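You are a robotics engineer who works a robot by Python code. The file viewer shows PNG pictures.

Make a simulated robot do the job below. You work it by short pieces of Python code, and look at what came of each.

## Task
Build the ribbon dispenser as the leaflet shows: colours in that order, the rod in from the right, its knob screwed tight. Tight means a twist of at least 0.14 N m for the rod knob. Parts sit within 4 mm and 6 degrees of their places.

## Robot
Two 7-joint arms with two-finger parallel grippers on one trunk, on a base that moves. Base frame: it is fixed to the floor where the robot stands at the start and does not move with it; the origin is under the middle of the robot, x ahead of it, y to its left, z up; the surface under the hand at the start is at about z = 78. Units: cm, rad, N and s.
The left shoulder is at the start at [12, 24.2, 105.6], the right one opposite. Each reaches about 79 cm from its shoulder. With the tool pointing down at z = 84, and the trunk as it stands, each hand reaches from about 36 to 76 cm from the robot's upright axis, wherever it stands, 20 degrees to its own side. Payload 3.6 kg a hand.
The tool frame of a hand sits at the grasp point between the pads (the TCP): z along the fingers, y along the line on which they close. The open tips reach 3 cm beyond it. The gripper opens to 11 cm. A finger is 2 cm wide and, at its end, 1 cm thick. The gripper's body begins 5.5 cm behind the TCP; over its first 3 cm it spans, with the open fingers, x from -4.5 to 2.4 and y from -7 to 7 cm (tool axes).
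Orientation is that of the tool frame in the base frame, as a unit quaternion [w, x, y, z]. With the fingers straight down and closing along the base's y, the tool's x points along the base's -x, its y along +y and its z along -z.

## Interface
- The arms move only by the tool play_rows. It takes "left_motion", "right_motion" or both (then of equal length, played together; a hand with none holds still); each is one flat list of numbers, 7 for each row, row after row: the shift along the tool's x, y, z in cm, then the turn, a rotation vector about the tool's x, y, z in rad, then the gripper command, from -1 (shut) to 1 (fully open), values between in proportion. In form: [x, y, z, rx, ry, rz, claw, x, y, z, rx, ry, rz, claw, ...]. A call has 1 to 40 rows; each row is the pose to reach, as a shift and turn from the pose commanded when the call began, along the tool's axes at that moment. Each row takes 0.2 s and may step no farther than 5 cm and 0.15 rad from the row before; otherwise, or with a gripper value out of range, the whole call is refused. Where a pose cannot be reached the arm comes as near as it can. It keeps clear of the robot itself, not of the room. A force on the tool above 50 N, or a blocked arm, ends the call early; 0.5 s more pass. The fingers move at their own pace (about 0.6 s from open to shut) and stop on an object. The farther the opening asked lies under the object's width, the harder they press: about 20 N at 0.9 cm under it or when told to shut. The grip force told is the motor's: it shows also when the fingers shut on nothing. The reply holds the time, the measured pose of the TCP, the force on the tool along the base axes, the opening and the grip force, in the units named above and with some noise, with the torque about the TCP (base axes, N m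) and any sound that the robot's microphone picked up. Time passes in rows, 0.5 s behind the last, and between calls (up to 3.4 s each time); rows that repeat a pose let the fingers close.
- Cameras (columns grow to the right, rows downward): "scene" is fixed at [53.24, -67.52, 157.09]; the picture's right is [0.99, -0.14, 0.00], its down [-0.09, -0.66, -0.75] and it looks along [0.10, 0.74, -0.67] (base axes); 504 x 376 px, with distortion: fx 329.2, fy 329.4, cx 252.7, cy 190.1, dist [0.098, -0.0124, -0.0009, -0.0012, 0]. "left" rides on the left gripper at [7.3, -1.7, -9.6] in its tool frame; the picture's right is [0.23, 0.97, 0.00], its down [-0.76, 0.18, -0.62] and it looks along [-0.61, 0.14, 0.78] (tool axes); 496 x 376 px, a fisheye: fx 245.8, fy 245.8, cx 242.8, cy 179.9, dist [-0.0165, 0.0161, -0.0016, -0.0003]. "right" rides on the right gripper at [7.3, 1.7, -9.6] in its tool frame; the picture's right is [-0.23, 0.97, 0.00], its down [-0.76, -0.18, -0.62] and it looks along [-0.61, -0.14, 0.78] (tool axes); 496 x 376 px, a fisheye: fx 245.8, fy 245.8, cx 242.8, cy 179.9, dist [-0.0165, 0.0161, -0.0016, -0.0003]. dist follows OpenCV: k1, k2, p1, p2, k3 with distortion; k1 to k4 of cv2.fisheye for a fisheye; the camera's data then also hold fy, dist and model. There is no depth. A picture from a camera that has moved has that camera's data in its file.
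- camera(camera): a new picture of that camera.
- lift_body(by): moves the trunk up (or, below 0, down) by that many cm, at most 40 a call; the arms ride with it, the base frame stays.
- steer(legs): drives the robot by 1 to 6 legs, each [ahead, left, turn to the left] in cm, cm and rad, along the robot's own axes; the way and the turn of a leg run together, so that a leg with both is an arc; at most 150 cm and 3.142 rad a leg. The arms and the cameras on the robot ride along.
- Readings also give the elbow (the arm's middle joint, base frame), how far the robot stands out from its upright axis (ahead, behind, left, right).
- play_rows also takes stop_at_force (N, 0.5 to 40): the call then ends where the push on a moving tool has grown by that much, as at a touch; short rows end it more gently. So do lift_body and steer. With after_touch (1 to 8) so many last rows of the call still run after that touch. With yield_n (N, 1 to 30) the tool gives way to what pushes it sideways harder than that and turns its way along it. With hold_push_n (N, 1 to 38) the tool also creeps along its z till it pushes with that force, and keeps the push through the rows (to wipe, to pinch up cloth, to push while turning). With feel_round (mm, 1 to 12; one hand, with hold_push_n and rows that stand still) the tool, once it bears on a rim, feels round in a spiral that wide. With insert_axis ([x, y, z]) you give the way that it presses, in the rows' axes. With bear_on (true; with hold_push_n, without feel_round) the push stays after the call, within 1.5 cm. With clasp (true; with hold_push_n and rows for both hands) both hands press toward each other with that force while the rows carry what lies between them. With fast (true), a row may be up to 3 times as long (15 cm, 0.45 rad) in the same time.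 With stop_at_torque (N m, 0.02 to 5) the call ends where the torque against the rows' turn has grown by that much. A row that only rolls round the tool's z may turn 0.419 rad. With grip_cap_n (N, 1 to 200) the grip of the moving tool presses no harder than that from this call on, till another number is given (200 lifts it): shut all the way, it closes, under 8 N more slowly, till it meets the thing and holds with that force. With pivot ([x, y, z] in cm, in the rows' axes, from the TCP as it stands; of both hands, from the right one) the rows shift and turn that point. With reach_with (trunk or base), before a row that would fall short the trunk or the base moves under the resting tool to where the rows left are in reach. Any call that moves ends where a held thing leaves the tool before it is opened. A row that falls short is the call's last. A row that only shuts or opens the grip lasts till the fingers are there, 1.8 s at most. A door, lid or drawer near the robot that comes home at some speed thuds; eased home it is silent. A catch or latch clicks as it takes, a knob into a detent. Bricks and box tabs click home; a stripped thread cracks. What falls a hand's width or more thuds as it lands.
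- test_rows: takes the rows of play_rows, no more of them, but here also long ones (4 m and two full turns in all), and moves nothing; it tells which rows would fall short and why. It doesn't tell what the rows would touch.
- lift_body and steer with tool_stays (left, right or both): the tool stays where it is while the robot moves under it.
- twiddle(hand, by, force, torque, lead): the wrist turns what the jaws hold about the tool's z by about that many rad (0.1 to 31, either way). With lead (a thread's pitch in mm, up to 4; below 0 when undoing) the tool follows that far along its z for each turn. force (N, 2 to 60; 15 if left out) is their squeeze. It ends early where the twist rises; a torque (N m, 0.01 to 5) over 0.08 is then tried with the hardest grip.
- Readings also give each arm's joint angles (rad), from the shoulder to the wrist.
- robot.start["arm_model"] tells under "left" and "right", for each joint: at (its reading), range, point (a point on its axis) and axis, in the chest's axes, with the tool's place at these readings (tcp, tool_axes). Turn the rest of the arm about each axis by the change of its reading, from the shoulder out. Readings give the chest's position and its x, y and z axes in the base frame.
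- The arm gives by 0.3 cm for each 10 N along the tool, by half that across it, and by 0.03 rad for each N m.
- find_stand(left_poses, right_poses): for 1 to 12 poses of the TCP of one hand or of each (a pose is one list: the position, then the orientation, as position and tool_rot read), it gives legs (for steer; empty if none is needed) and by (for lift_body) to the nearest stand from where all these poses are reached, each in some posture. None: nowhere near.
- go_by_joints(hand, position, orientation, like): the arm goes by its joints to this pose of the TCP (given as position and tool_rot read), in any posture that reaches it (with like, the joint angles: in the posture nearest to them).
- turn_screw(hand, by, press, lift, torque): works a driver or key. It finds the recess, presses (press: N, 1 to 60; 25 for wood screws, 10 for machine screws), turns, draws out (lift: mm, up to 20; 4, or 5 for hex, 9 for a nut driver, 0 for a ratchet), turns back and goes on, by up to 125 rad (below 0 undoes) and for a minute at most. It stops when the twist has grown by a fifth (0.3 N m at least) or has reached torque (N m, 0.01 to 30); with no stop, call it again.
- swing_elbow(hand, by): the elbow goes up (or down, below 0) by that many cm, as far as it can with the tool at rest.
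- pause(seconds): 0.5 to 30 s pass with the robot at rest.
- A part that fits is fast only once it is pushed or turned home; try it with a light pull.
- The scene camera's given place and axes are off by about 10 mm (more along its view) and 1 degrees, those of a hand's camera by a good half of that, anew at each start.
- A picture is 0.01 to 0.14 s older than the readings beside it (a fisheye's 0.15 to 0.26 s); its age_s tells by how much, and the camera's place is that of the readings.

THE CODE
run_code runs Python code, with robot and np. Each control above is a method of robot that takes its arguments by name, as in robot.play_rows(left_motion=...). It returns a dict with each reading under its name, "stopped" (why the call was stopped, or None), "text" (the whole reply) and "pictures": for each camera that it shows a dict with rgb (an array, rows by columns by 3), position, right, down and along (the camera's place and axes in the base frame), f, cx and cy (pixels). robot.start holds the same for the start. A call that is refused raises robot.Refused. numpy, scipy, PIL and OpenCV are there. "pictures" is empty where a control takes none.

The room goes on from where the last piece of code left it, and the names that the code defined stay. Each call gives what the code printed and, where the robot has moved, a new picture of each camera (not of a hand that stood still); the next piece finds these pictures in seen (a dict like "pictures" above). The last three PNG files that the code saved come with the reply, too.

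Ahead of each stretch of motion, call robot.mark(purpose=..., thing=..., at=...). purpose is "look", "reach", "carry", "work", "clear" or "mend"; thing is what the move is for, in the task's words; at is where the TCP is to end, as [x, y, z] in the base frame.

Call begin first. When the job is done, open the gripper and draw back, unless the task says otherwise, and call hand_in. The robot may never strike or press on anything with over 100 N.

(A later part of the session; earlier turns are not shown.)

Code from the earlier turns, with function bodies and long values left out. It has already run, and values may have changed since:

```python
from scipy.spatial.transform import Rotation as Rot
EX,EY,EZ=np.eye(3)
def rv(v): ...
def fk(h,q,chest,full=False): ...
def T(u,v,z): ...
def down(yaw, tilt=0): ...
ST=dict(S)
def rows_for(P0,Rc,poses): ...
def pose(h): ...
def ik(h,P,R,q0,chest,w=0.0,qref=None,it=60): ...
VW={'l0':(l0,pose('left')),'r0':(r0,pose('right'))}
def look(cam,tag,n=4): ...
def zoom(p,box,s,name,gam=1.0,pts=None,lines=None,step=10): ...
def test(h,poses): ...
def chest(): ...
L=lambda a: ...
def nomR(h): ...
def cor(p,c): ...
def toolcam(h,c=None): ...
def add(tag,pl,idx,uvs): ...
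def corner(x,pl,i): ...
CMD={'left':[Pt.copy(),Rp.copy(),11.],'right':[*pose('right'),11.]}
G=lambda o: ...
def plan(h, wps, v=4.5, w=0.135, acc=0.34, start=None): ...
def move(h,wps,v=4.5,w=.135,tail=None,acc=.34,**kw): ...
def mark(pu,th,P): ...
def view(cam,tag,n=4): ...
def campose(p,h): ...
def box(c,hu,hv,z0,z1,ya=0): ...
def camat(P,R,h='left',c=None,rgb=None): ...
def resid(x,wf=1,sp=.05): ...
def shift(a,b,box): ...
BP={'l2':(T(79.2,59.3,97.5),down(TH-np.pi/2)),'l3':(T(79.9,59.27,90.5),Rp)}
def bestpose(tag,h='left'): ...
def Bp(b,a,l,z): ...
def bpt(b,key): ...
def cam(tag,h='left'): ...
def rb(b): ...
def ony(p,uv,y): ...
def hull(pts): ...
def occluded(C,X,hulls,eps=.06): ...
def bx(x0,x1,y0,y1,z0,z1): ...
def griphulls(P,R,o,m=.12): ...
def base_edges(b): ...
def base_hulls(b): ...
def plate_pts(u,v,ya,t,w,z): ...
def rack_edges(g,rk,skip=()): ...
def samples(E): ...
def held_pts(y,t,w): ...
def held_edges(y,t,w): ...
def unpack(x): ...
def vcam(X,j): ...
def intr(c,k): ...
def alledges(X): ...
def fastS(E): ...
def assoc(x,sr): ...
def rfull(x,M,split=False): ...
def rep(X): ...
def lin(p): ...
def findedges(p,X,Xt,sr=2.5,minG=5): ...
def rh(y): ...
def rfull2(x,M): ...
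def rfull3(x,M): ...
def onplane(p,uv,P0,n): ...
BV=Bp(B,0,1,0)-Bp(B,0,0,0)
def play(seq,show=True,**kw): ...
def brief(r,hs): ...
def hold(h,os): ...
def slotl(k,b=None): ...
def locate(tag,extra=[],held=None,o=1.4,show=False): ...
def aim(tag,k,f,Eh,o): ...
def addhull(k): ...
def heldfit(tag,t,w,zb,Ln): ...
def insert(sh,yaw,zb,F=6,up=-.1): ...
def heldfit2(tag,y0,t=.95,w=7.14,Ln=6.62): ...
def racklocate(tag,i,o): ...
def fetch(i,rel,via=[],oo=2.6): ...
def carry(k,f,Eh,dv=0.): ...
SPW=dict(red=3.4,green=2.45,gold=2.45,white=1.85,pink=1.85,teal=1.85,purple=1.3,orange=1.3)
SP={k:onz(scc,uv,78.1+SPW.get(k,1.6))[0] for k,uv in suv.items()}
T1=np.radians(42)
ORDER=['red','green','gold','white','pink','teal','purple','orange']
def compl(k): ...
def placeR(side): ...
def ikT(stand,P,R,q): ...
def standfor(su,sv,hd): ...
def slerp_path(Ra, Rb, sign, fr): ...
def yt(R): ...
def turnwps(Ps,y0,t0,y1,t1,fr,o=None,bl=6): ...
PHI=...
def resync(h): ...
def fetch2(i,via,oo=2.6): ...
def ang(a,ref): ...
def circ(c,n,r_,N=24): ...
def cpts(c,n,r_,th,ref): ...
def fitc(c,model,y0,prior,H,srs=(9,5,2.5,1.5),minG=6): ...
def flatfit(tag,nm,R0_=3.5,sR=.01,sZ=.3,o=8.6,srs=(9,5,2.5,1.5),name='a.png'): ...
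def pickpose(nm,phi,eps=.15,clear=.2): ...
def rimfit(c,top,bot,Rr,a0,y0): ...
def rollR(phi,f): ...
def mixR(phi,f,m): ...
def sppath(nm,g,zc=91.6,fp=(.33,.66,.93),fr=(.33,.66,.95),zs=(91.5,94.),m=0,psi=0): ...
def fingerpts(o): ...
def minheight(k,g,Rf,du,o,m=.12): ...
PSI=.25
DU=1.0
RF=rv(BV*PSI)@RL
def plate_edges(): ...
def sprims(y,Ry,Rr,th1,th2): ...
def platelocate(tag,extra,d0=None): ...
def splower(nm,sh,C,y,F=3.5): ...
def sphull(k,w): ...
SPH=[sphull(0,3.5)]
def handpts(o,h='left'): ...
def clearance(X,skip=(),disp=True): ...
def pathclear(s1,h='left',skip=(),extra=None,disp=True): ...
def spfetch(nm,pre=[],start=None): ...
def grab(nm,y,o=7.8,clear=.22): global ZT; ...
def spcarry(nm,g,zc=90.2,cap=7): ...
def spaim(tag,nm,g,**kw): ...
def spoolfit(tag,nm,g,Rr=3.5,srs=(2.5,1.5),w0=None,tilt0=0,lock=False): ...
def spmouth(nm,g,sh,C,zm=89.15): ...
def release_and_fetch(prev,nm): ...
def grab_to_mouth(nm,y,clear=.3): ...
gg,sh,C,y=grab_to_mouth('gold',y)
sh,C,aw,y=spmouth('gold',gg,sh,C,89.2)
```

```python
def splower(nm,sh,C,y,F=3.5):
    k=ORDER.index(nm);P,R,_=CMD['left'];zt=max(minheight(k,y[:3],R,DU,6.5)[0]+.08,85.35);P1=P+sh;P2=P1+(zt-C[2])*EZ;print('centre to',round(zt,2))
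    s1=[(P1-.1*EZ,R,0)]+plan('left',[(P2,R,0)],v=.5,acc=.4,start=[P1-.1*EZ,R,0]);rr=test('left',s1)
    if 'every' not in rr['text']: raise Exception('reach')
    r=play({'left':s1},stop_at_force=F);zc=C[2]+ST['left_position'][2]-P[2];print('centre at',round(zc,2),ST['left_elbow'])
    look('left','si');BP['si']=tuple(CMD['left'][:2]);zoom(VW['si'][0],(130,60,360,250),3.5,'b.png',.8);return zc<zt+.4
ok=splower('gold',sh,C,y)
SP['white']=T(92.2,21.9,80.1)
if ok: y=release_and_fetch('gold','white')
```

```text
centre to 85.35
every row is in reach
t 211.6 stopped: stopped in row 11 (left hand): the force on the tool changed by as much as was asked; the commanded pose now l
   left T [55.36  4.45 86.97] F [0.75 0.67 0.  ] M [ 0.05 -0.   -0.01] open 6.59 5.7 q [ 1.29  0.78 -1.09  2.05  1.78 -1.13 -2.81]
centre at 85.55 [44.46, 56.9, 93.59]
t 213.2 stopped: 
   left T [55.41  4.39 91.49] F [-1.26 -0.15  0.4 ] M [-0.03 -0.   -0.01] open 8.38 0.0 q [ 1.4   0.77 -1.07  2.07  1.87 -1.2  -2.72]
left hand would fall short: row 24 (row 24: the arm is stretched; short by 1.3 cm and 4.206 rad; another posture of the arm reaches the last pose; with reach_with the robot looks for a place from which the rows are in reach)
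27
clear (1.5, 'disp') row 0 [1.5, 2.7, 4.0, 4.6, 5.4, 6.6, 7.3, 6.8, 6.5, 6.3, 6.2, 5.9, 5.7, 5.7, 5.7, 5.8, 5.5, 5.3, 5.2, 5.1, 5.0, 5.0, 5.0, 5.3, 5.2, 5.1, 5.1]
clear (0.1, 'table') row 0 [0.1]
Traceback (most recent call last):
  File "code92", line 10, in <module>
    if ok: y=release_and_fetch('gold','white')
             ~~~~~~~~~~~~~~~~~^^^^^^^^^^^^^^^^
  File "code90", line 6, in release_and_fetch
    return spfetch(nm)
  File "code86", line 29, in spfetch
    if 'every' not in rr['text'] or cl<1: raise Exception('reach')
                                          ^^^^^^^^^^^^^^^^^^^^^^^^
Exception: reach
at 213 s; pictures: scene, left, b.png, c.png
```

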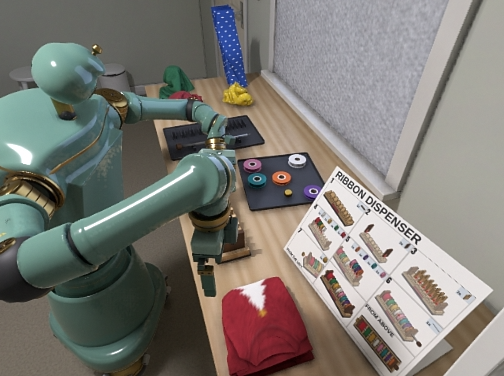

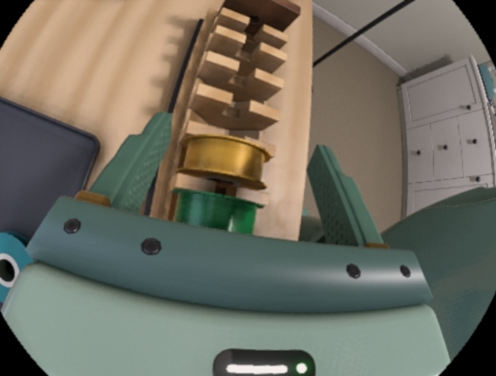

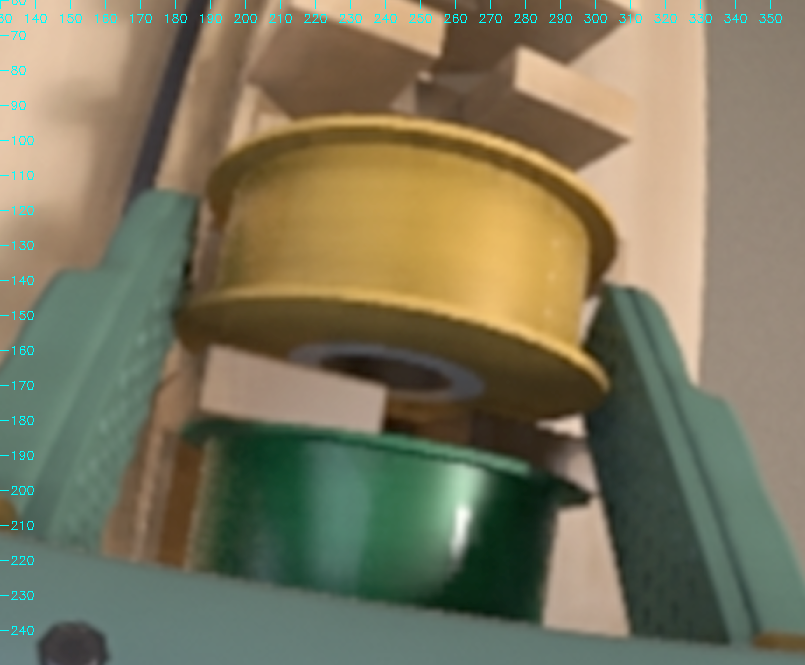

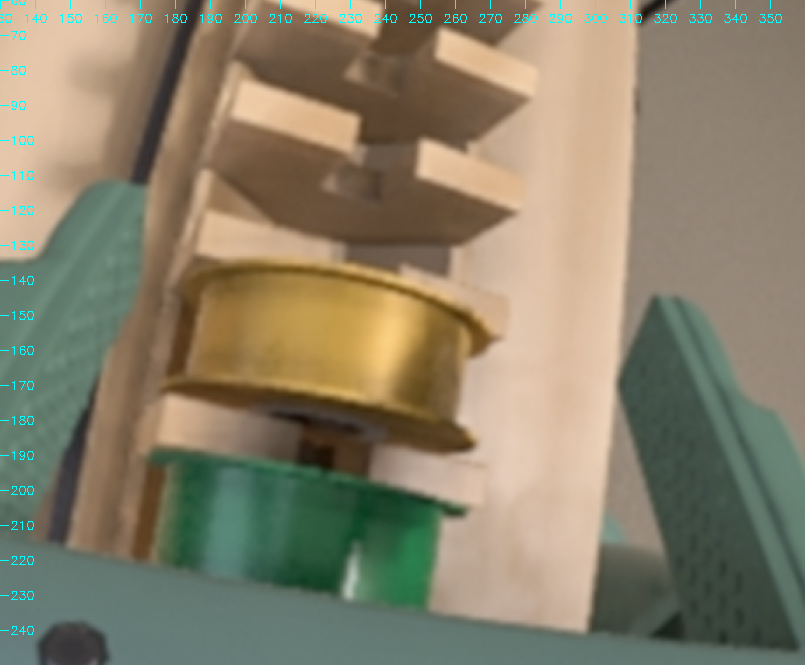

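```python
import inspect
print(ST['left_joint angles'],ST['left_elbow'],chest())
```

```text
[1.395, 0.771, -1.068, 2.07, 1.874, -1.197, -2.719] [45.92, 56.83, 95.87] ([13.35, 18.12, 106.01], [[0.9396, -0.1932, -0.2827], [0.2014, 0.9795, 0.0001], [0.2769, -0.057, 0.9592]])
at 213 s; pictures: none, as the robot has not moved
```

```python
def fetchplan(nm,fp=(.2,.6,.92),fr=(.85,.5,.12),zs=(93.5,92,88.5),start=None,hv=5):
    phi=PHI[nm];Pk,Rk,g=pickpose(nm,phi);Ph=Pk+hv*EZ;P=(start or CMD['left'])[0]
    mid=[P+(Ph-P)*f for f in fp]
    for m_,z in zip(mid,zs): m_[2]=z
    wps=[(m_,rv(BV*PSI*f)@rollR(phi,f),8.4,6) for m_,f in zip(mid,fr)]+[(Ph,Rk,8.4)]
    s1=plan('left',wps,v=3.8,w=.147,start=start);s1=s1+[s1[-1]]
    return s1,Pk,Rk
def wristd(h,s,ch=None):
    q=np.array(ST[h+'_joint angles']);out=[]
    for p in s:
        q,e,m,el=ik(h,p[0],p[1],q,ch or chest());_,_,pts,_=fk(h,q,ch or chest(),True);out.append((round(np.linalg.norm(pts[5]-pts[1]),1),round(e,1)))
    return out
for fp,fr in [((.2,.6,.92),(.85,.5,.12)),((.15,.5,.8),(.85,.5,.12)),((.15,.48,.75),(.85,.5,.12))]:
    s1,Pk,Rk=fetchplan('white',fp,fr);print(len(s1),[a for a,b in wristd('left',s1+[(Pk,Rk)])]);test('left',s1+[(Pk,Rk)]);pathclear(s1,skip=('white',))
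```

```text
27 [np.float64(36.1), np.float64(36.6), np.float64(37.5), np.float64(38.6), np.float64(39.5), np.float64(40.3), np.float64(41.1), np.float64(42.0), np.float64(43.0), np.float64(44.0), np.float64(45.1), np.float64(46.3), np.float64(47.5), np.float64(48.1), np.float64(48.8), np.float64(49.5), np.float64(50.2), np.float64(50.9), np.float64(51.7), np.float64(52.4), np.float64(53.1), np.float64(53.8), np.float64(54.7), np.float64(55.6), np.float64(56.1), np.float64(56.3), np.float64(56.3), np.float64(57.0)]
left hand would fall short: row 24 (row 24: the arm is stretched; short by 1.3 cm and 4.206 rad; another posture of the arm reaches the last pose; with reach_with the robot looks for a place from which the rows are in reach)
clear (1.5, 'disp') row 0 [1.5, 2.7, 4.0, 4.6, 5.4, 6.6, 7.3, 6.8, 6.5, 6.3, 6.2, 5.9, 5.7, 5.7, 5.7, 5.8, 5.5, 5.3, 5.2, 5.1, 5.0, 5.0, 5.0, 5.3, 5.2, 5.1, 5.1]
27 [np.float64(36.0), np.float64(36.3), np.float64(36.9), np.float64(37.5), np.float64(38.2), np.float64(38.7), np.float64(39.3), np.float64(40.0), np.float64(40.7), np.float64(41.5), np.float64(42.4), np.float64(43.3), np.float64(44.3), np.float64(44.9), np.float64(45.4), np.float64(46.0), np.float64(46.6), np.float64(47.2), np.float64(47.9), np.float64(48.7), np.float64(49.5), np.float64(50.3), np.float64(52.2), np.float64(54.2), np.float64(55.6), np.float64(56.3), np.float64(56.3), np.float64(57.0)]
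left hand would fall short: row 24 (row 24: joint 7 at its end (1 is at the shoulder); short by 1.8 cm and 3.84 rad; another posture of the arm reaches the last pose; with reach_with the robot looks for a place from which the rows are in reach)
clear (1.3, 'disp') row 0 [1.3, 2.2, 3.5, 4.5, 5.0, 5.6, 6.7, 7.5, 6.8, 6.4, 6.1, 5.9, 5.6, 5.3, 5.1, 4.9, 4.7, 4.5, 4.6, 4.8, 4.9, 4.8, 4.5, 4.5, 5.1, 5.1, 5.1]
27 [np.float64(36.0), np.float64(36.3), np.float64(36.9), np.float64(37.5), np.float64(38.1), np.float64(38.6), np.float64(39.2), np.float64(39.8), np.float64(40.4), np.float64(41.2), np.float64(41.9), np.float64(42.8), np.float64(43.6), np.float64(44.1), np.float64(44.5), np.float64(45.0), np.float64(45.5), np.float64(46.1), np.float64(46.6), np.float64(47.3), np.float64(48.0), np.float64(48.8), np.float64(51.0), np.float64(53.6), np.float64(55.4), np.float64(56.3), np.float64(56.3), np.float64(57.0)]
left hand would fall short: row 24 (row 24: joint 7 at its end (1 is at the shoulder); short by 2.3 cm and 3.7 rad; another posture of the arm reaches the last pose; with reach_with the robot looks for a place from which the rows are in reach)
clear (1.3, 'disp') row 0 [1.3, 2.2, 3.5, 4.5, 5.0, 5.6, 6.5, 7.6, 7.0, 6.5, 6.1, 5.9, 5.6, 5.3, 5.1, 4.8, 4.7, 4.5, 4.4, 4.4, 4.6, 4.9, 4.5, 4.3, 5.0, 5.1, 5.1]
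at 213 s; pictures: scene
```

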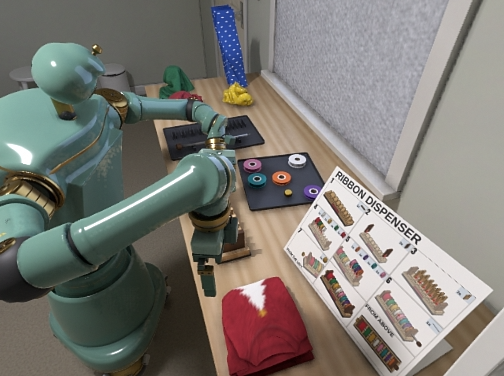

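```python
s1,Pk,Rk=fetchplan('white')
rows=np.array(rows_for(*pose('left'),[(p[0],p[1],1) for p in s1])).reshape(-1,7)
print(np.c_[rows[-8:,3:6],np.linalg.norm(rows[-8:,3:6],axis=1)])
for nm in PHI:
    print(nm,Rot.from_matrix(RF.T@down(PHI[nm],T1)).magnitude())
```

```text
[[ 0.23  0.66 -2.63  2.72]
 [ 0.21  0.72 -2.76  2.86]
 [ 0.2   0.79 -2.89  3.  ]
 [ 0.15  0.88 -3.01  3.14]
 [-0.09 -0.88  2.87  3.01]
 [-0.05 -0.89  2.77  2.91]
 [-0.03 -0.89  2.73  2.87]
 [-0.03 -0.89  2.73  2.87]]
red 2.86440816221831
green 2.8614336427822846
gold 3.1226947039685093
white 2.86440816221831
pink 2.8614336427822846
teal 2.8614336427822846
purple 2.6017973137471504
orange 3.0897860031888045
at 213 s; pictures: none, as the robot has not moved
```

```python
def rows_for(P0,Rc,poses):
    out=[];prev=np.zeros(3)
    for P,R,g in poses:
        r=Rot.from_matrix(Rc.T@R).as_rotvec();n=np.linalg.norm(r)
        if n>2.5 and len(poses)>6:
            r2=r*(1-2*np.pi/n)
            if np.linalg.norm(r2-prev)<np.linalg.norm(r-prev): r=r2
        prev=r;out+=list(Rc.T@(np.array(P)-P0))+list(r)+[g]
    return [float(x) for x in out]
y=spfetch('white')
```

```text
every row is in reach
27
clear (1.5, 'disp') row 0 [1.5, 2.7, 4.0, 4.6, 5.4, 6.6, 7.3, 6.8, 6.5, 6.3, 6.2, 5.9, 5.7, 5.7, 5.7, 5.8, 5.5, 5.3, 5.2, 5.1, 5.0, 5.0, 5.0, 5.3, 5.2, 5.1, 5.1]
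clear (0.1, 'table') row 0 [0.1]
t 219.0 stopped: 
   left T [91.26 23.08 86.58] F [-0.18  0.14  0.4 ] M [ 0.02 -0.01 -0.04] open 8.38 0.0 q [ 1.68  0.79 -1.38  0.94  2.05 -1.03 -0.24]
white centre [92.2  22.08 78.28] w 1.75 R 3.500 88 0.19
at 219 s; pictures: scene, left, a.png
```

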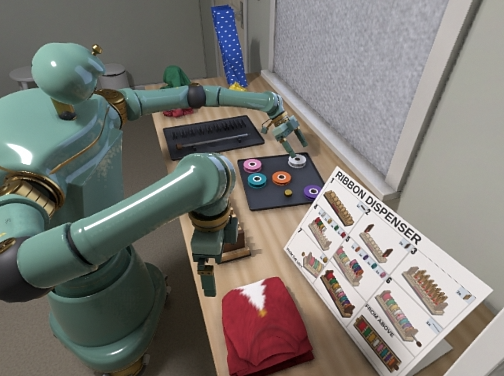

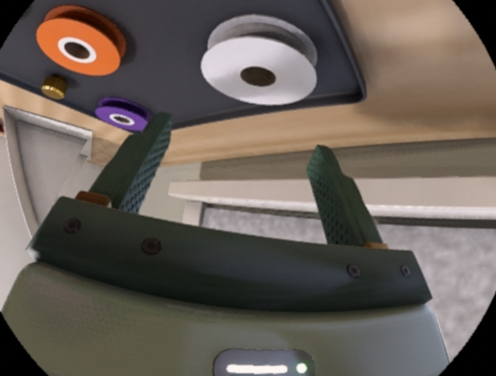

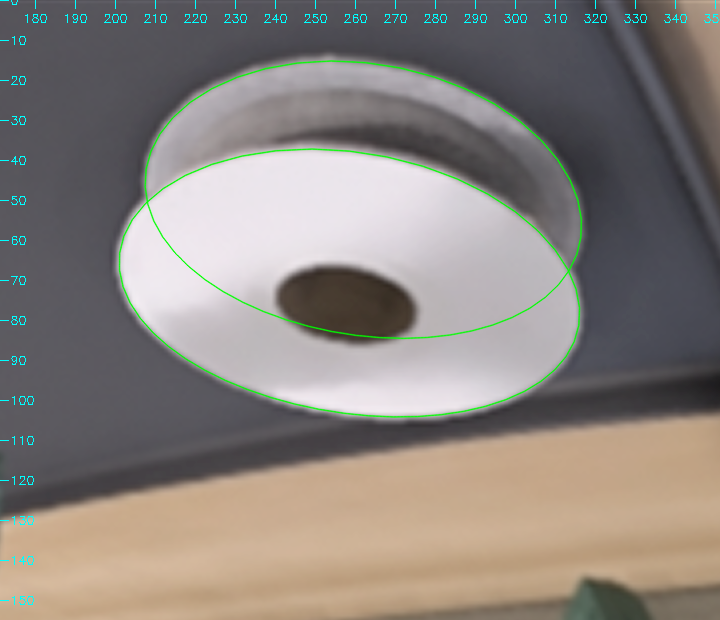

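```python
gg,sh,C,y=grab_to_mouth('white',y)
```

```text
t 222.2 stopped: 
   left T [91.45 23.24 81.4 ] F [-0.17  0.11  1.66] M [ 0.03 -0.03 -0.03] open 6.72 5.8 q [ 1.57  0.75 -1.34  0.87  2.04 -0.95 -0.36]
in hand [0.3  0.01 2.62] w 1.84 tilt 0.008 -0.001 Ry 3.37 87 0.2
planned [ 0.37 -0.    2.57]
every row is in reach
30
clear (0.9, 'disp') row 22 [6.2, 6.5, 6.5, 6.6, 6.9, 7.1, 7.3, 7.5, 7.5, 7.5, 7.6, 7.8, 8.1, 8.3, 8.4, 8.8, 7.4, 5.8, 4.4, 3.3, 2.4, 1.8, 0.9]
t 228.7 stopped: 
   left T [55.59  1.34 91.52] F [ 0.59 -0.12 -0.5 ] M [-0.02 -0.02  0.  ] open 6.67 5.3 q [ 1.42  0.67 -1.09  1.99  1.84 -1.21 -2.7 ]
in hand [0.25 0.02 2.6 ] w 1.74 tilt 0.005 -0.000 Ry 3.35 53 0.16
plates 72 0.34 d [-0.02  0.44  0.1 ] [-0.27  0.26  6.18]
centre [55.15 -0.45 90.02] shift [-0.01 -0.13  0.  ] axis err u -0.005 z -0.006
at 229 s; pictures: scene, left, b.png, a.png
```

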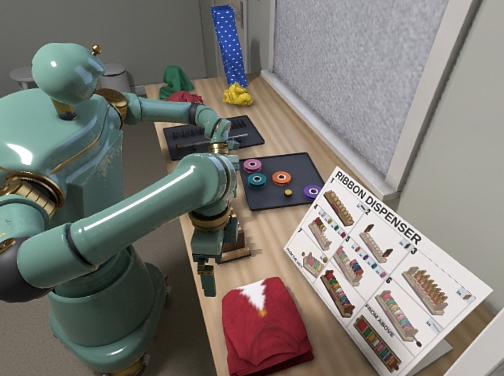

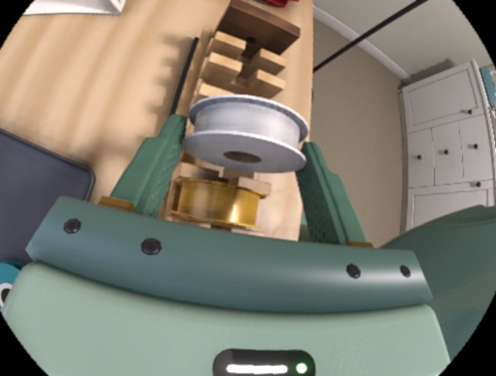

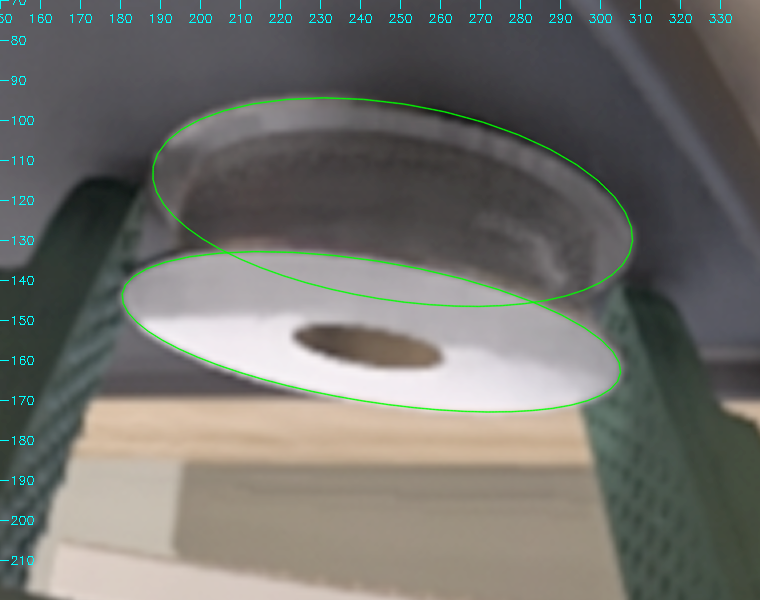

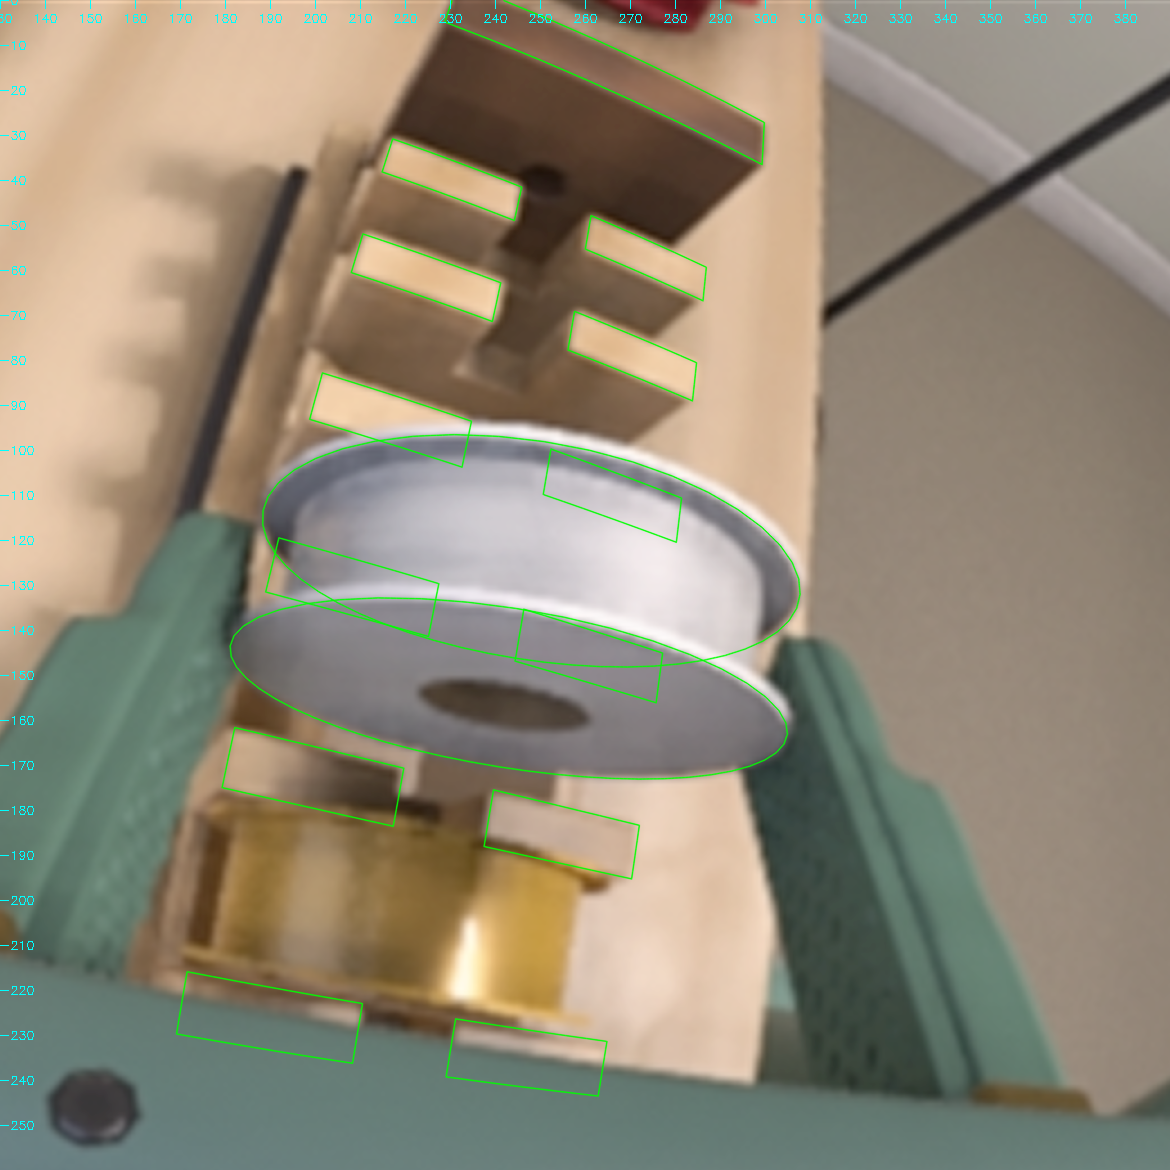

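```python
sh,C,aw,y=spmouth('white',gg,sh,C,89.2)
assert np.linalg.norm(sh)<.45
ok=splower('white',sh,C,y);print(ok)
```

```text
t 229.5 stopped: 
   left T [55.51  1.3  90.74] F [-0.45 -0.72 -0.4 ] M [0.01 0.02 0.03] open 6.67 5.2 q [ 1.41  0.67 -1.1   1.99  1.82 -1.2  -2.71]
in hand [0.25 0.02 2.6 ] w 1.75 tilt 0.005 -0.001 Ry 3.35 57 0.2
plates 72 0.38 d [-0.04  0.46  0.05] [-0.55  0.53  0.3 ]
centre [55.07 -0.53 89.17] shift [ 0.06 -0.05  0.  ] axis err u 0.003 z -0.004
centre to 85.52
every row is in reach
t 232.3 stopped: stopped in row 10 (left hand): the force on the tool changed by as much as was asked; the commanded pose now l
   left T [55.65  1.07 87.19] F [-1.02  0.    0.5 ] M [-0.01  0.03  0.  ] open 6.68 5.7 q [ 1.32  0.66 -1.11  1.97  1.76 -1.15 -2.77]
centre at 85.8 [46.17, 53.44, 93.42]
True
at 232 s; pictures: scene, left, a.png, b.png
```

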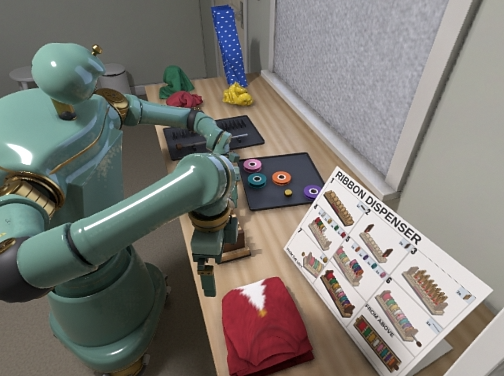

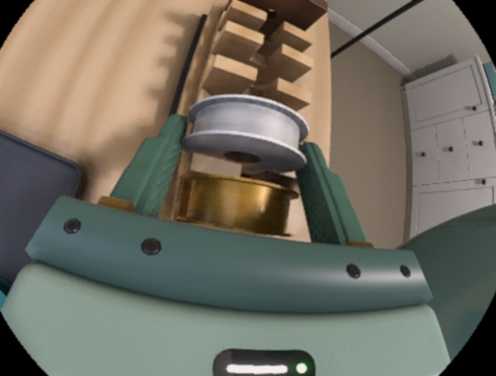

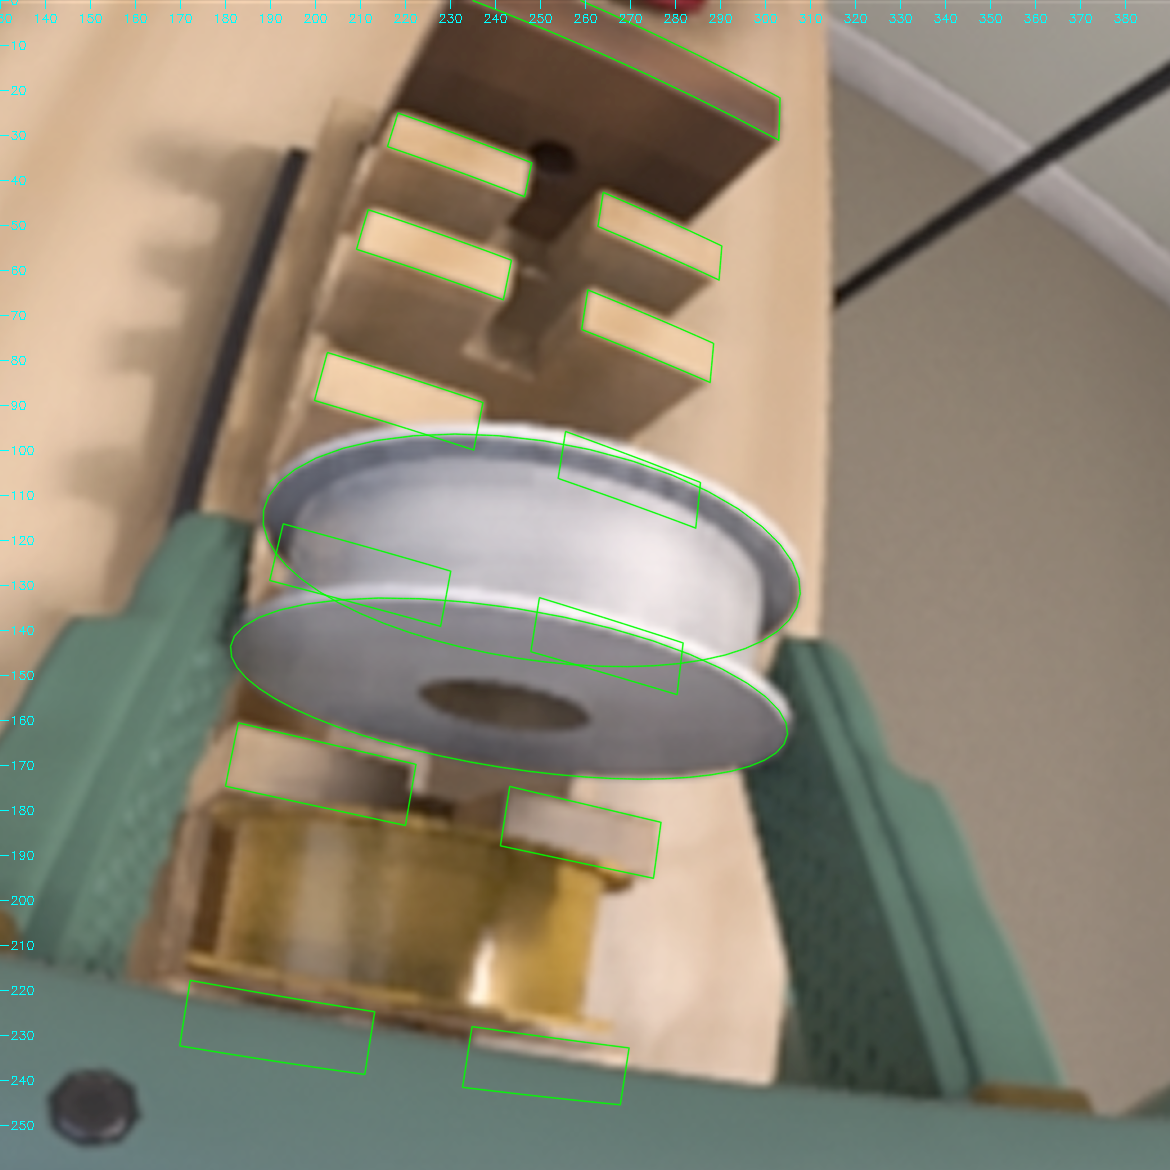

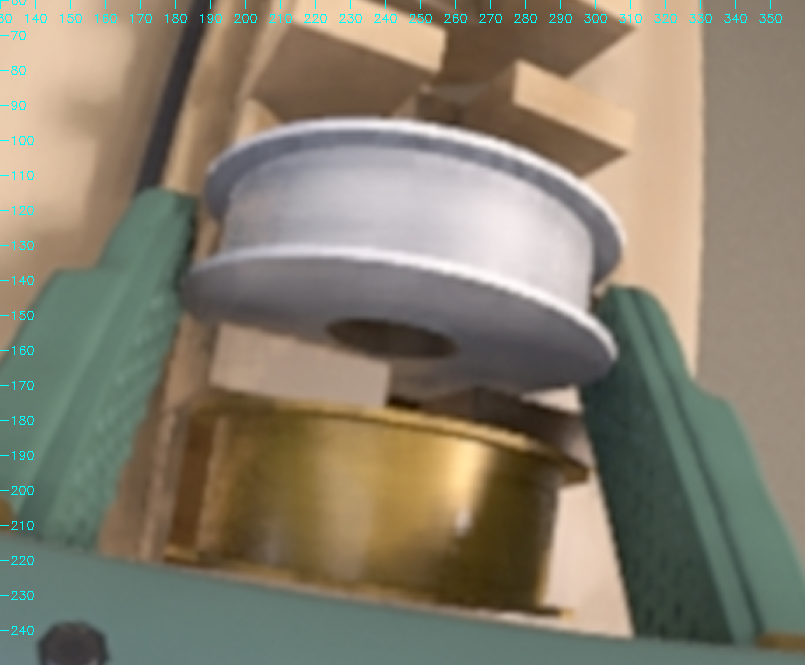

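```python
y=release_and_fetch('white','pink')
```

```text
t 234.2 stopped: 
   left T [55.58  1.13 91.36] F [ 0.33 -0.37 -0.2 ] M [ 0.01 -0.04 -0.01] open 8.36 0.1 q [ 1.42  0.66 -1.09  1.99  1.84 -1.22 -2.69]
every row is in reach
23
clear (1.3, 'disp') row 0 [1.3, 2.0, 2.9, 3.7, 4.3, 4.8, 5.3, 5.7, 6.2, 6.3, 6.0, 5.9, 6.0, 6.3, 6.4, 6.3, 6.2, 6.1, 5.9, 5.5, 5.2, 5.0, 5.0]
clear (0.0, 'table') row 0 [0.0]
t 239.0 stopped: 
   left T [73.96 26.42 86.06] F [ 0.8  -0.57 -0.8 ] M [-0.01 -0.02  0.02] open 8.36 0.0 q [ 1.62  1.14 -1.41  1.46  2.53 -1.37 -0.79]
pink centre [73.65 24.76 78.46] w 1.73 R 3.500 88 0.12
at 239 s; pictures: scene, left, c.png, a.png
```

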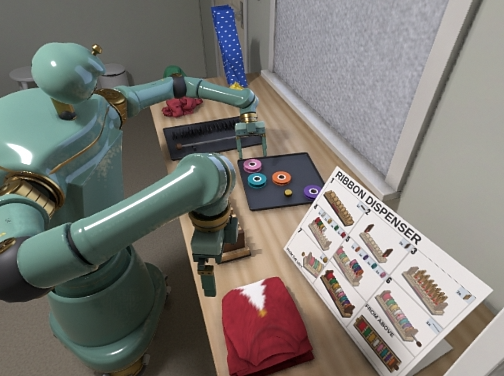

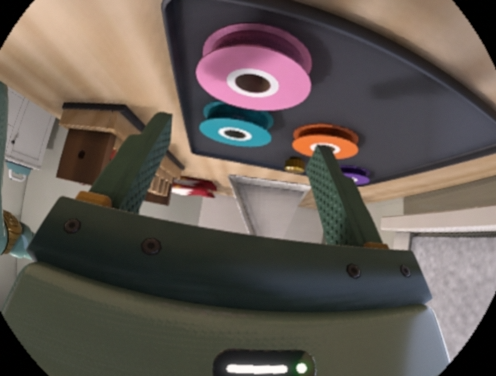

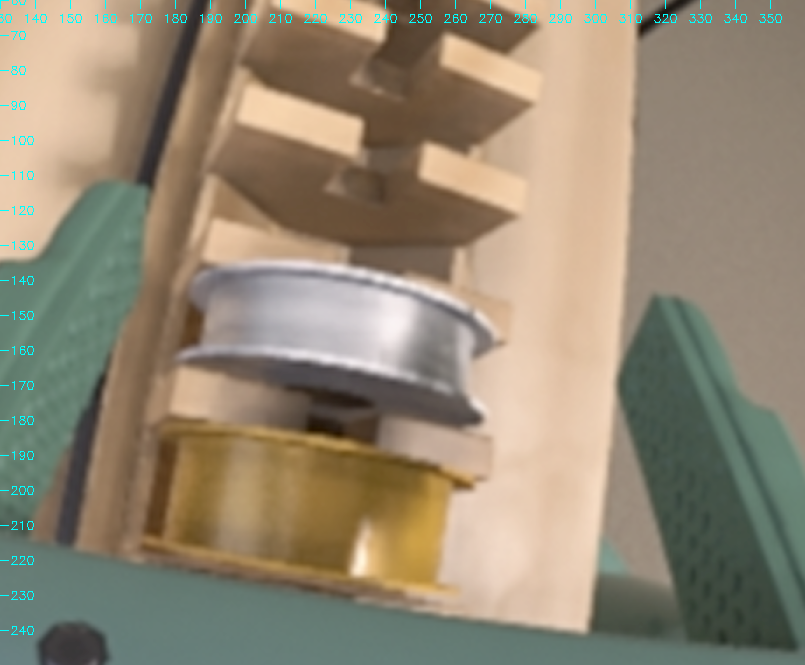

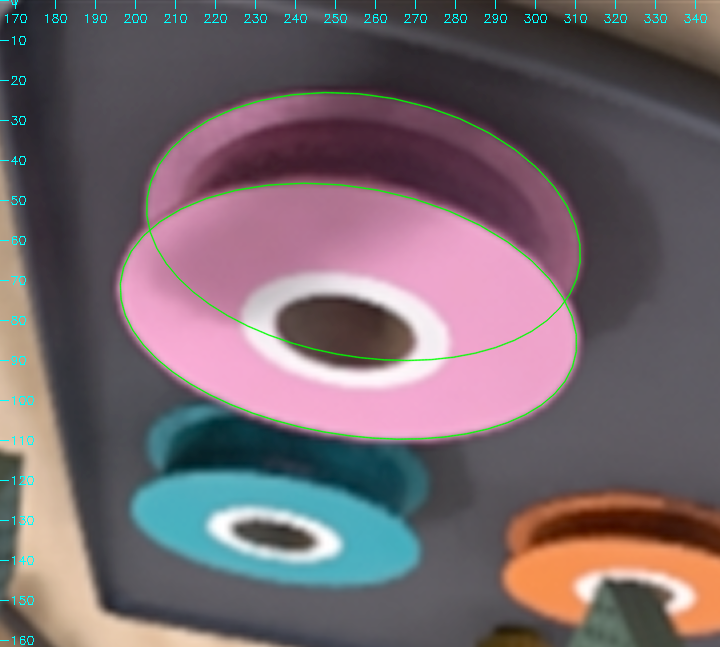

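```python
gg,sh,C,y=grab_to_mouth('pink',y)
```

```text
t 242.5 stopped: 
   left T [73.83 26.18 81.42] F [0.01 0.02 1.8 ] M [0.01 0.03 0.  ] open 6.72 5.3 q [ 1.51  1.12 -1.4   1.45  2.49 -1.27 -0.89]
in hand [0.45 0.02 2.71] w 1.74 tilt 0.006 -0.003 Ry 3.37 92 0.13
planned [0.38 0.   2.58]
every row is in reach
26
clear (1.0, 'disp') row 18 [4.8, 5.6, 6.2, 6.8, 7.1, 7.2, 7.4, 6.5, 5.8, 5.1, 4.3, 3.7, 3.1, 2.6, 2.0, 1.6, 1.4, 1.3, 1.0]
t 247.9 stopped: 
   left T [55.52 -1.68 91.21] F [-0.1   0.02 -0.2 ] M [ 0.02 -0.   -0.05] open 6.67 6.1 q [ 1.42  0.57 -1.09  1.92  1.78 -1.23 -2.67]
in hand [0.44 0.02 2.71] w 1.72 tilt 0.003 -0.001 Ry 3.35 62 0.13
plates 52 0.29 d [-0.11  0.41  0.01] [ 0.3   0.51 -2.27]
centre [54.99 -3.72 89.89] shift [ 0.12 -0.05  0.  ] axis err u -0.001 z -0.006
at 248 s; pictures: scene, left, b.png, a.png
```

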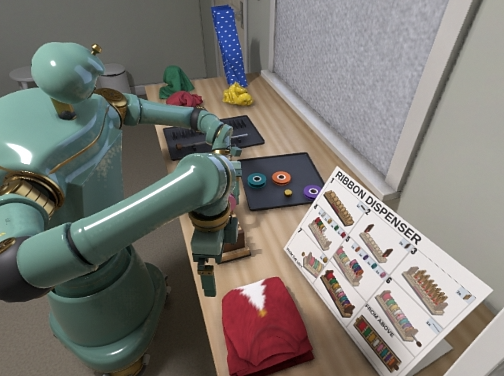

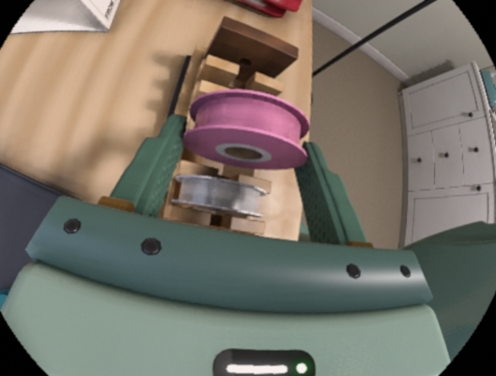

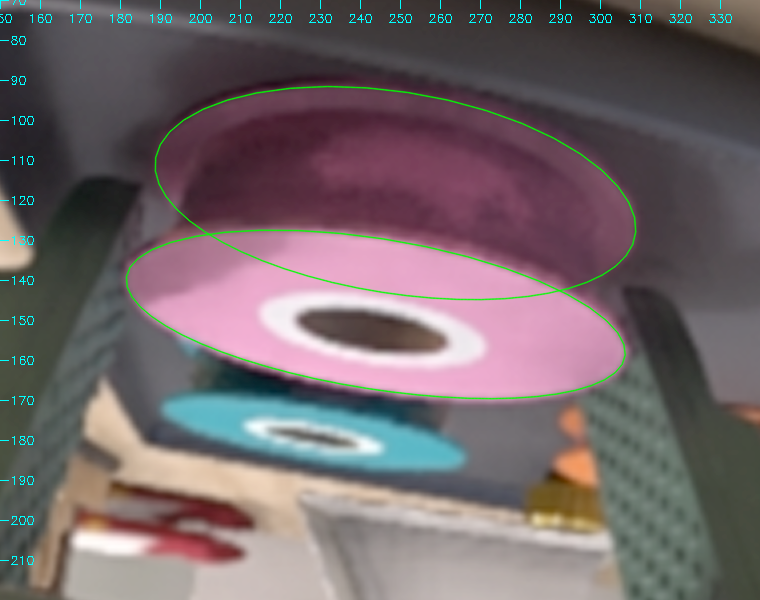

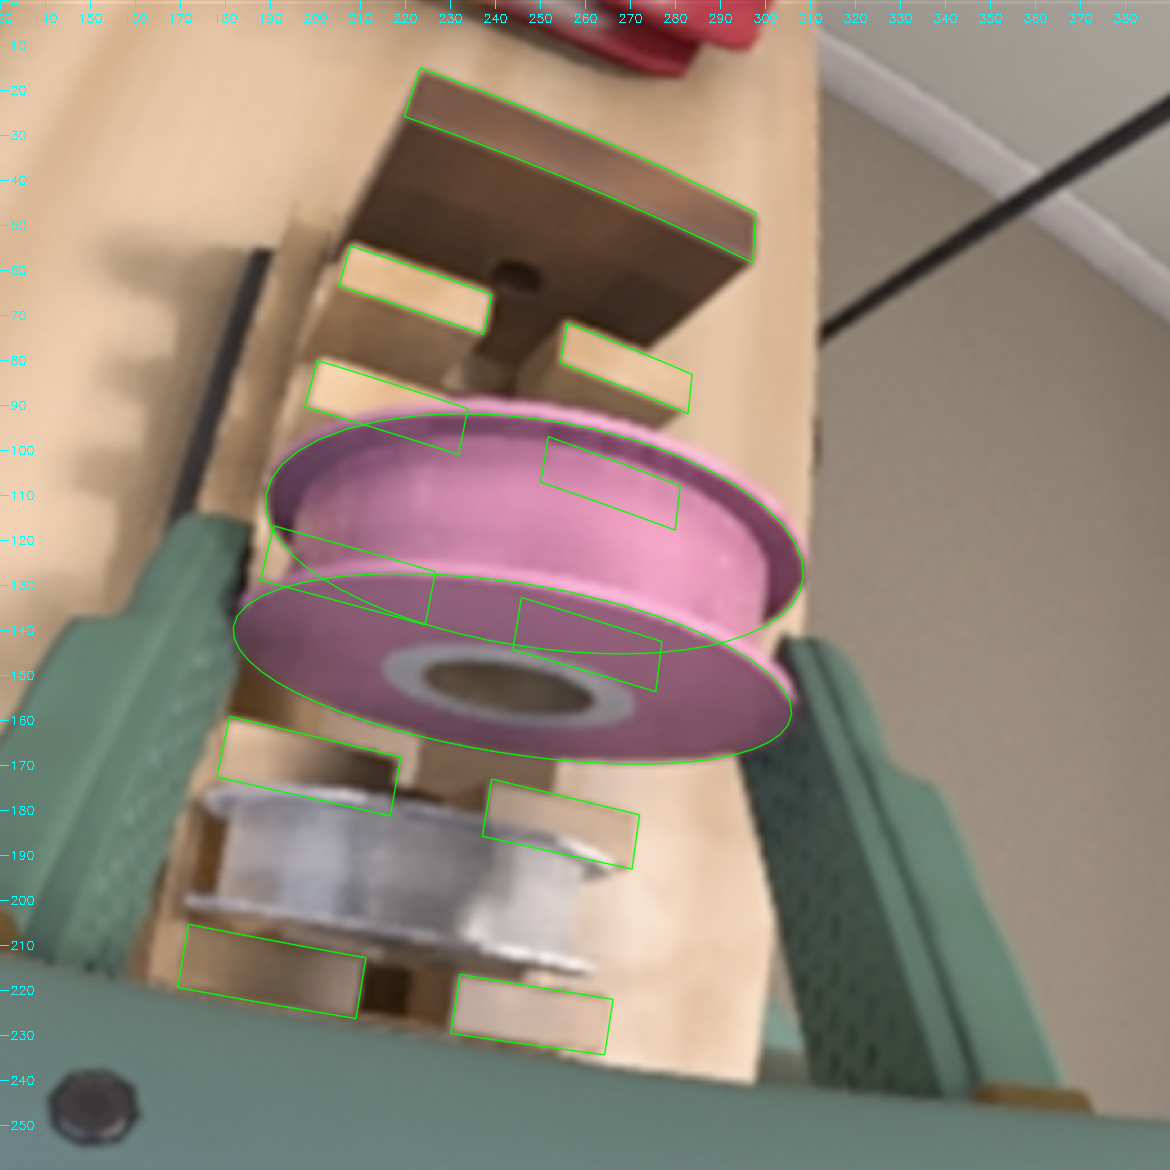

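```python
sh,C,aw,y=spmouth('pink',gg,sh,C,89.2)
assert np.linalg.norm(sh)<.45
ok=splower('pink',sh,C,y);print(ok)
if ok: y=release_and_fetch('pink','teal')
```

```text
t 248.8 stopped: 
   left T [55.72 -1.8  90.57] F [-0.51  0.51  0.8 ] M [-0.06 -0.02  0.04] open 6.67 5.5 q [ 1.4   0.57 -1.09  1.91  1.77 -1.22 -2.69]
in hand [0.44 0.02 2.71] w 1.73 tilt 0.003 -0.002 Ry 3.36 62 0.16
plates 52 0.31 d [-0.04  0.37 -0.03] [ 0.61  0.64 -0.68]
centre [55.23 -3.79 89.17] shift [-0.12  0.02  0.  ] axis err u -0.004 z -0.005
centre to 85.75
every row is in reach
t 251.5 stopped: stopped in row 10 (left hand): the force on the tool changed by as much as was asked; the commanded pose now l
   left T [55.49 -1.64 87.33] F [ 0.14  0.18 -0.4 ] M [-0.01  0.02 -0.01] open 6.66 6.1 q [ 1.33  0.57 -1.11  1.9   1.71 -1.18 -2.74]
centre at 85.86 [46.89, 50.61, 92.9]
True
t 253.3 stopped: 
   left T [55.53 -1.79 91.69] F [ 0.82  0.55 -0.5 ] M [-0.   -0.01  0.02] open 8.38 0.0 q [ 1.43  0.56 -1.09  1.92  1.79 -1.24 -2.66]
every row is in reach
23
clear (1.3, 'disp') row 0 [1.3, 1.9, 2.7, 3.4, 3.8, 4.3, 4.7, 5.1, 5.4, 5.7, 6.0, 6.1, 6.2, 6.3, 6.5, 6.3, 6.2, 6.1, 6.0, 5.4, 4.4, 3.9, 3.9]
clear (0.2, 'table') row 0 [0.2]
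t 258.1 stopped: 
   left T [72.59 17.22 86.45] F [ 0.41 -0.49 -0.4 ] M [-0.01  0.01 -0.02] open 8.38 0.1 q [ 1.65  0.98 -1.42  1.52  2.38 -1.24 -0.61]
teal centre [72.28 15.27 78.27] w 1.75 R 3.500 88 0.2
at 258 s; pictures: scene, left, b.png, c.png, a.png
```

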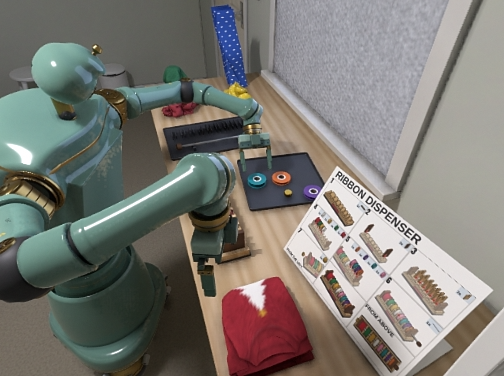

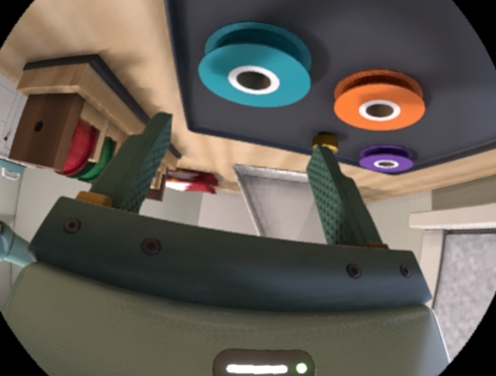

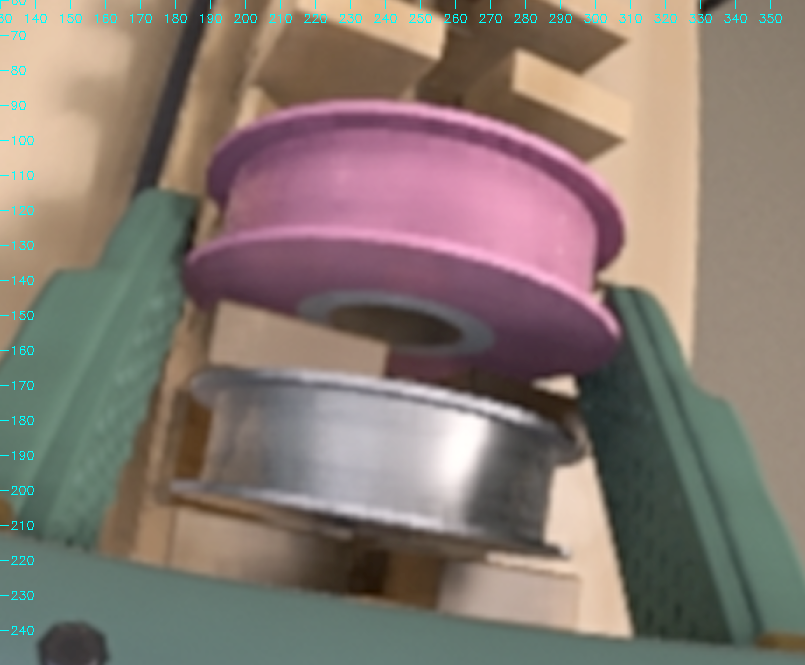

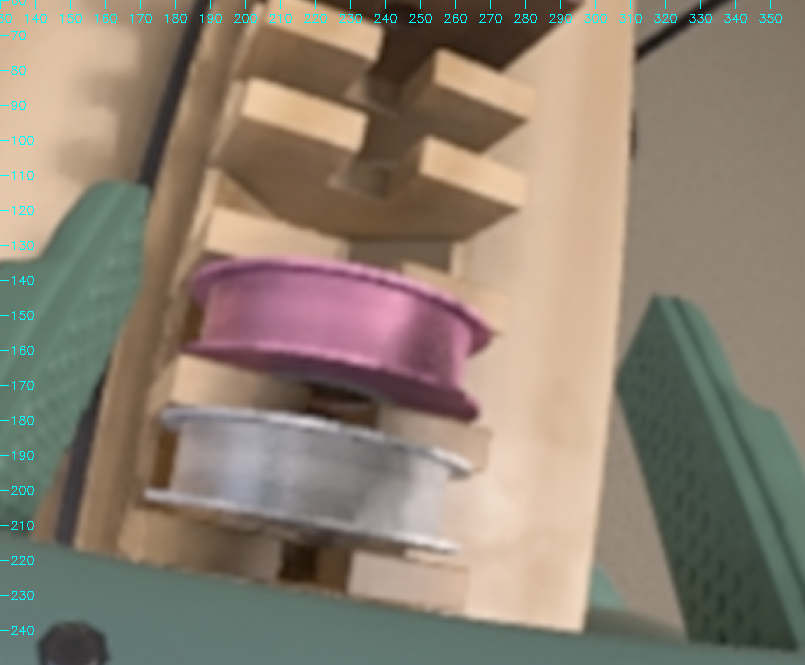

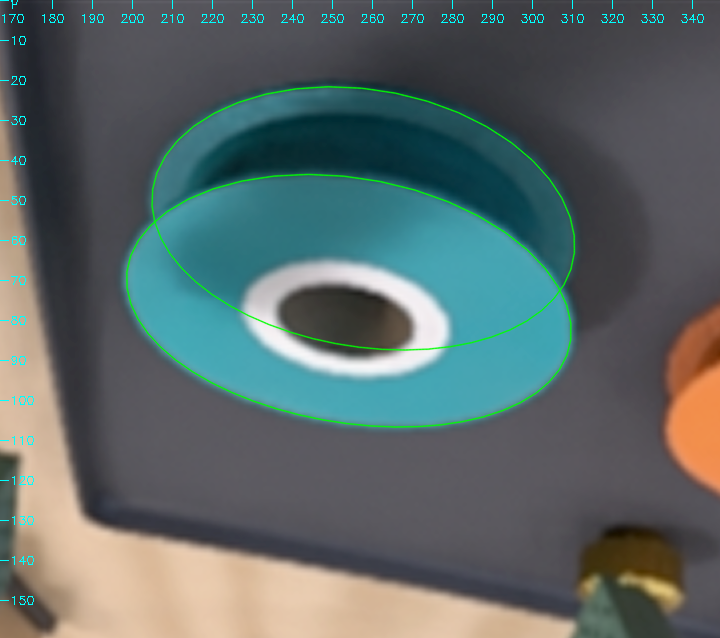

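```python
VW['tealhover']=VW['s0'];BP['tealhover']=BP['s0']
gg,sh,C,y=grab_to_mouth('teal',y)
VW['tealgrab']=VW['sg'];BP['tealgrab']=BP['sg']
```

```text
t 261.4 stopped: 
   left T [72.5  16.8  81.36] F [-0.16 -0.11  1.58] M [ 0.01 -0.02 -0.01] open 6.71 5.5 q [ 1.53  0.94 -1.41  1.48  2.32 -1.15 -0.71]
in hand [0.28 0.02 2.55] w 1.74 tilt 0.006 -0.004 Ry 3.38 80 0.16
planned [0.37 0.   2.57]
every row is in reach
26
clear (1.0, 'disp') row 18 [6.2, 7.1, 7.6, 7.3, 6.9, 6.6, 6.2, 5.5, 4.9, 4.3, 3.8, 3.3, 2.8, 2.3, 1.8, 1.6, 1.4, 1.3, 1.0]
t 266.8 stopped: 
   left T [55.38 -5.14 91.3 ] F [ 0.08  0.39 -0.3 ] M [ 0.    0.02 -0.01] open 6.66 5.7 q [ 1.44  0.46 -1.11  1.82  1.75 -1.23 -2.66]
in hand [ 0.3  -0.    2.56] w 1.74 tilt 0.019 0.001 Ry 3.38 52 0.27
plates 26 0.23 d [-0.09  0.46  0.03] [ 0.23 -0.14  0.15]
centre [55.01 -6.87 89.9 ] shift [ 0.08 -0.08  0.  ] axis err u -0.006 z -0.021
at 267 s; pictures: scene, left, b.png, a.png
```

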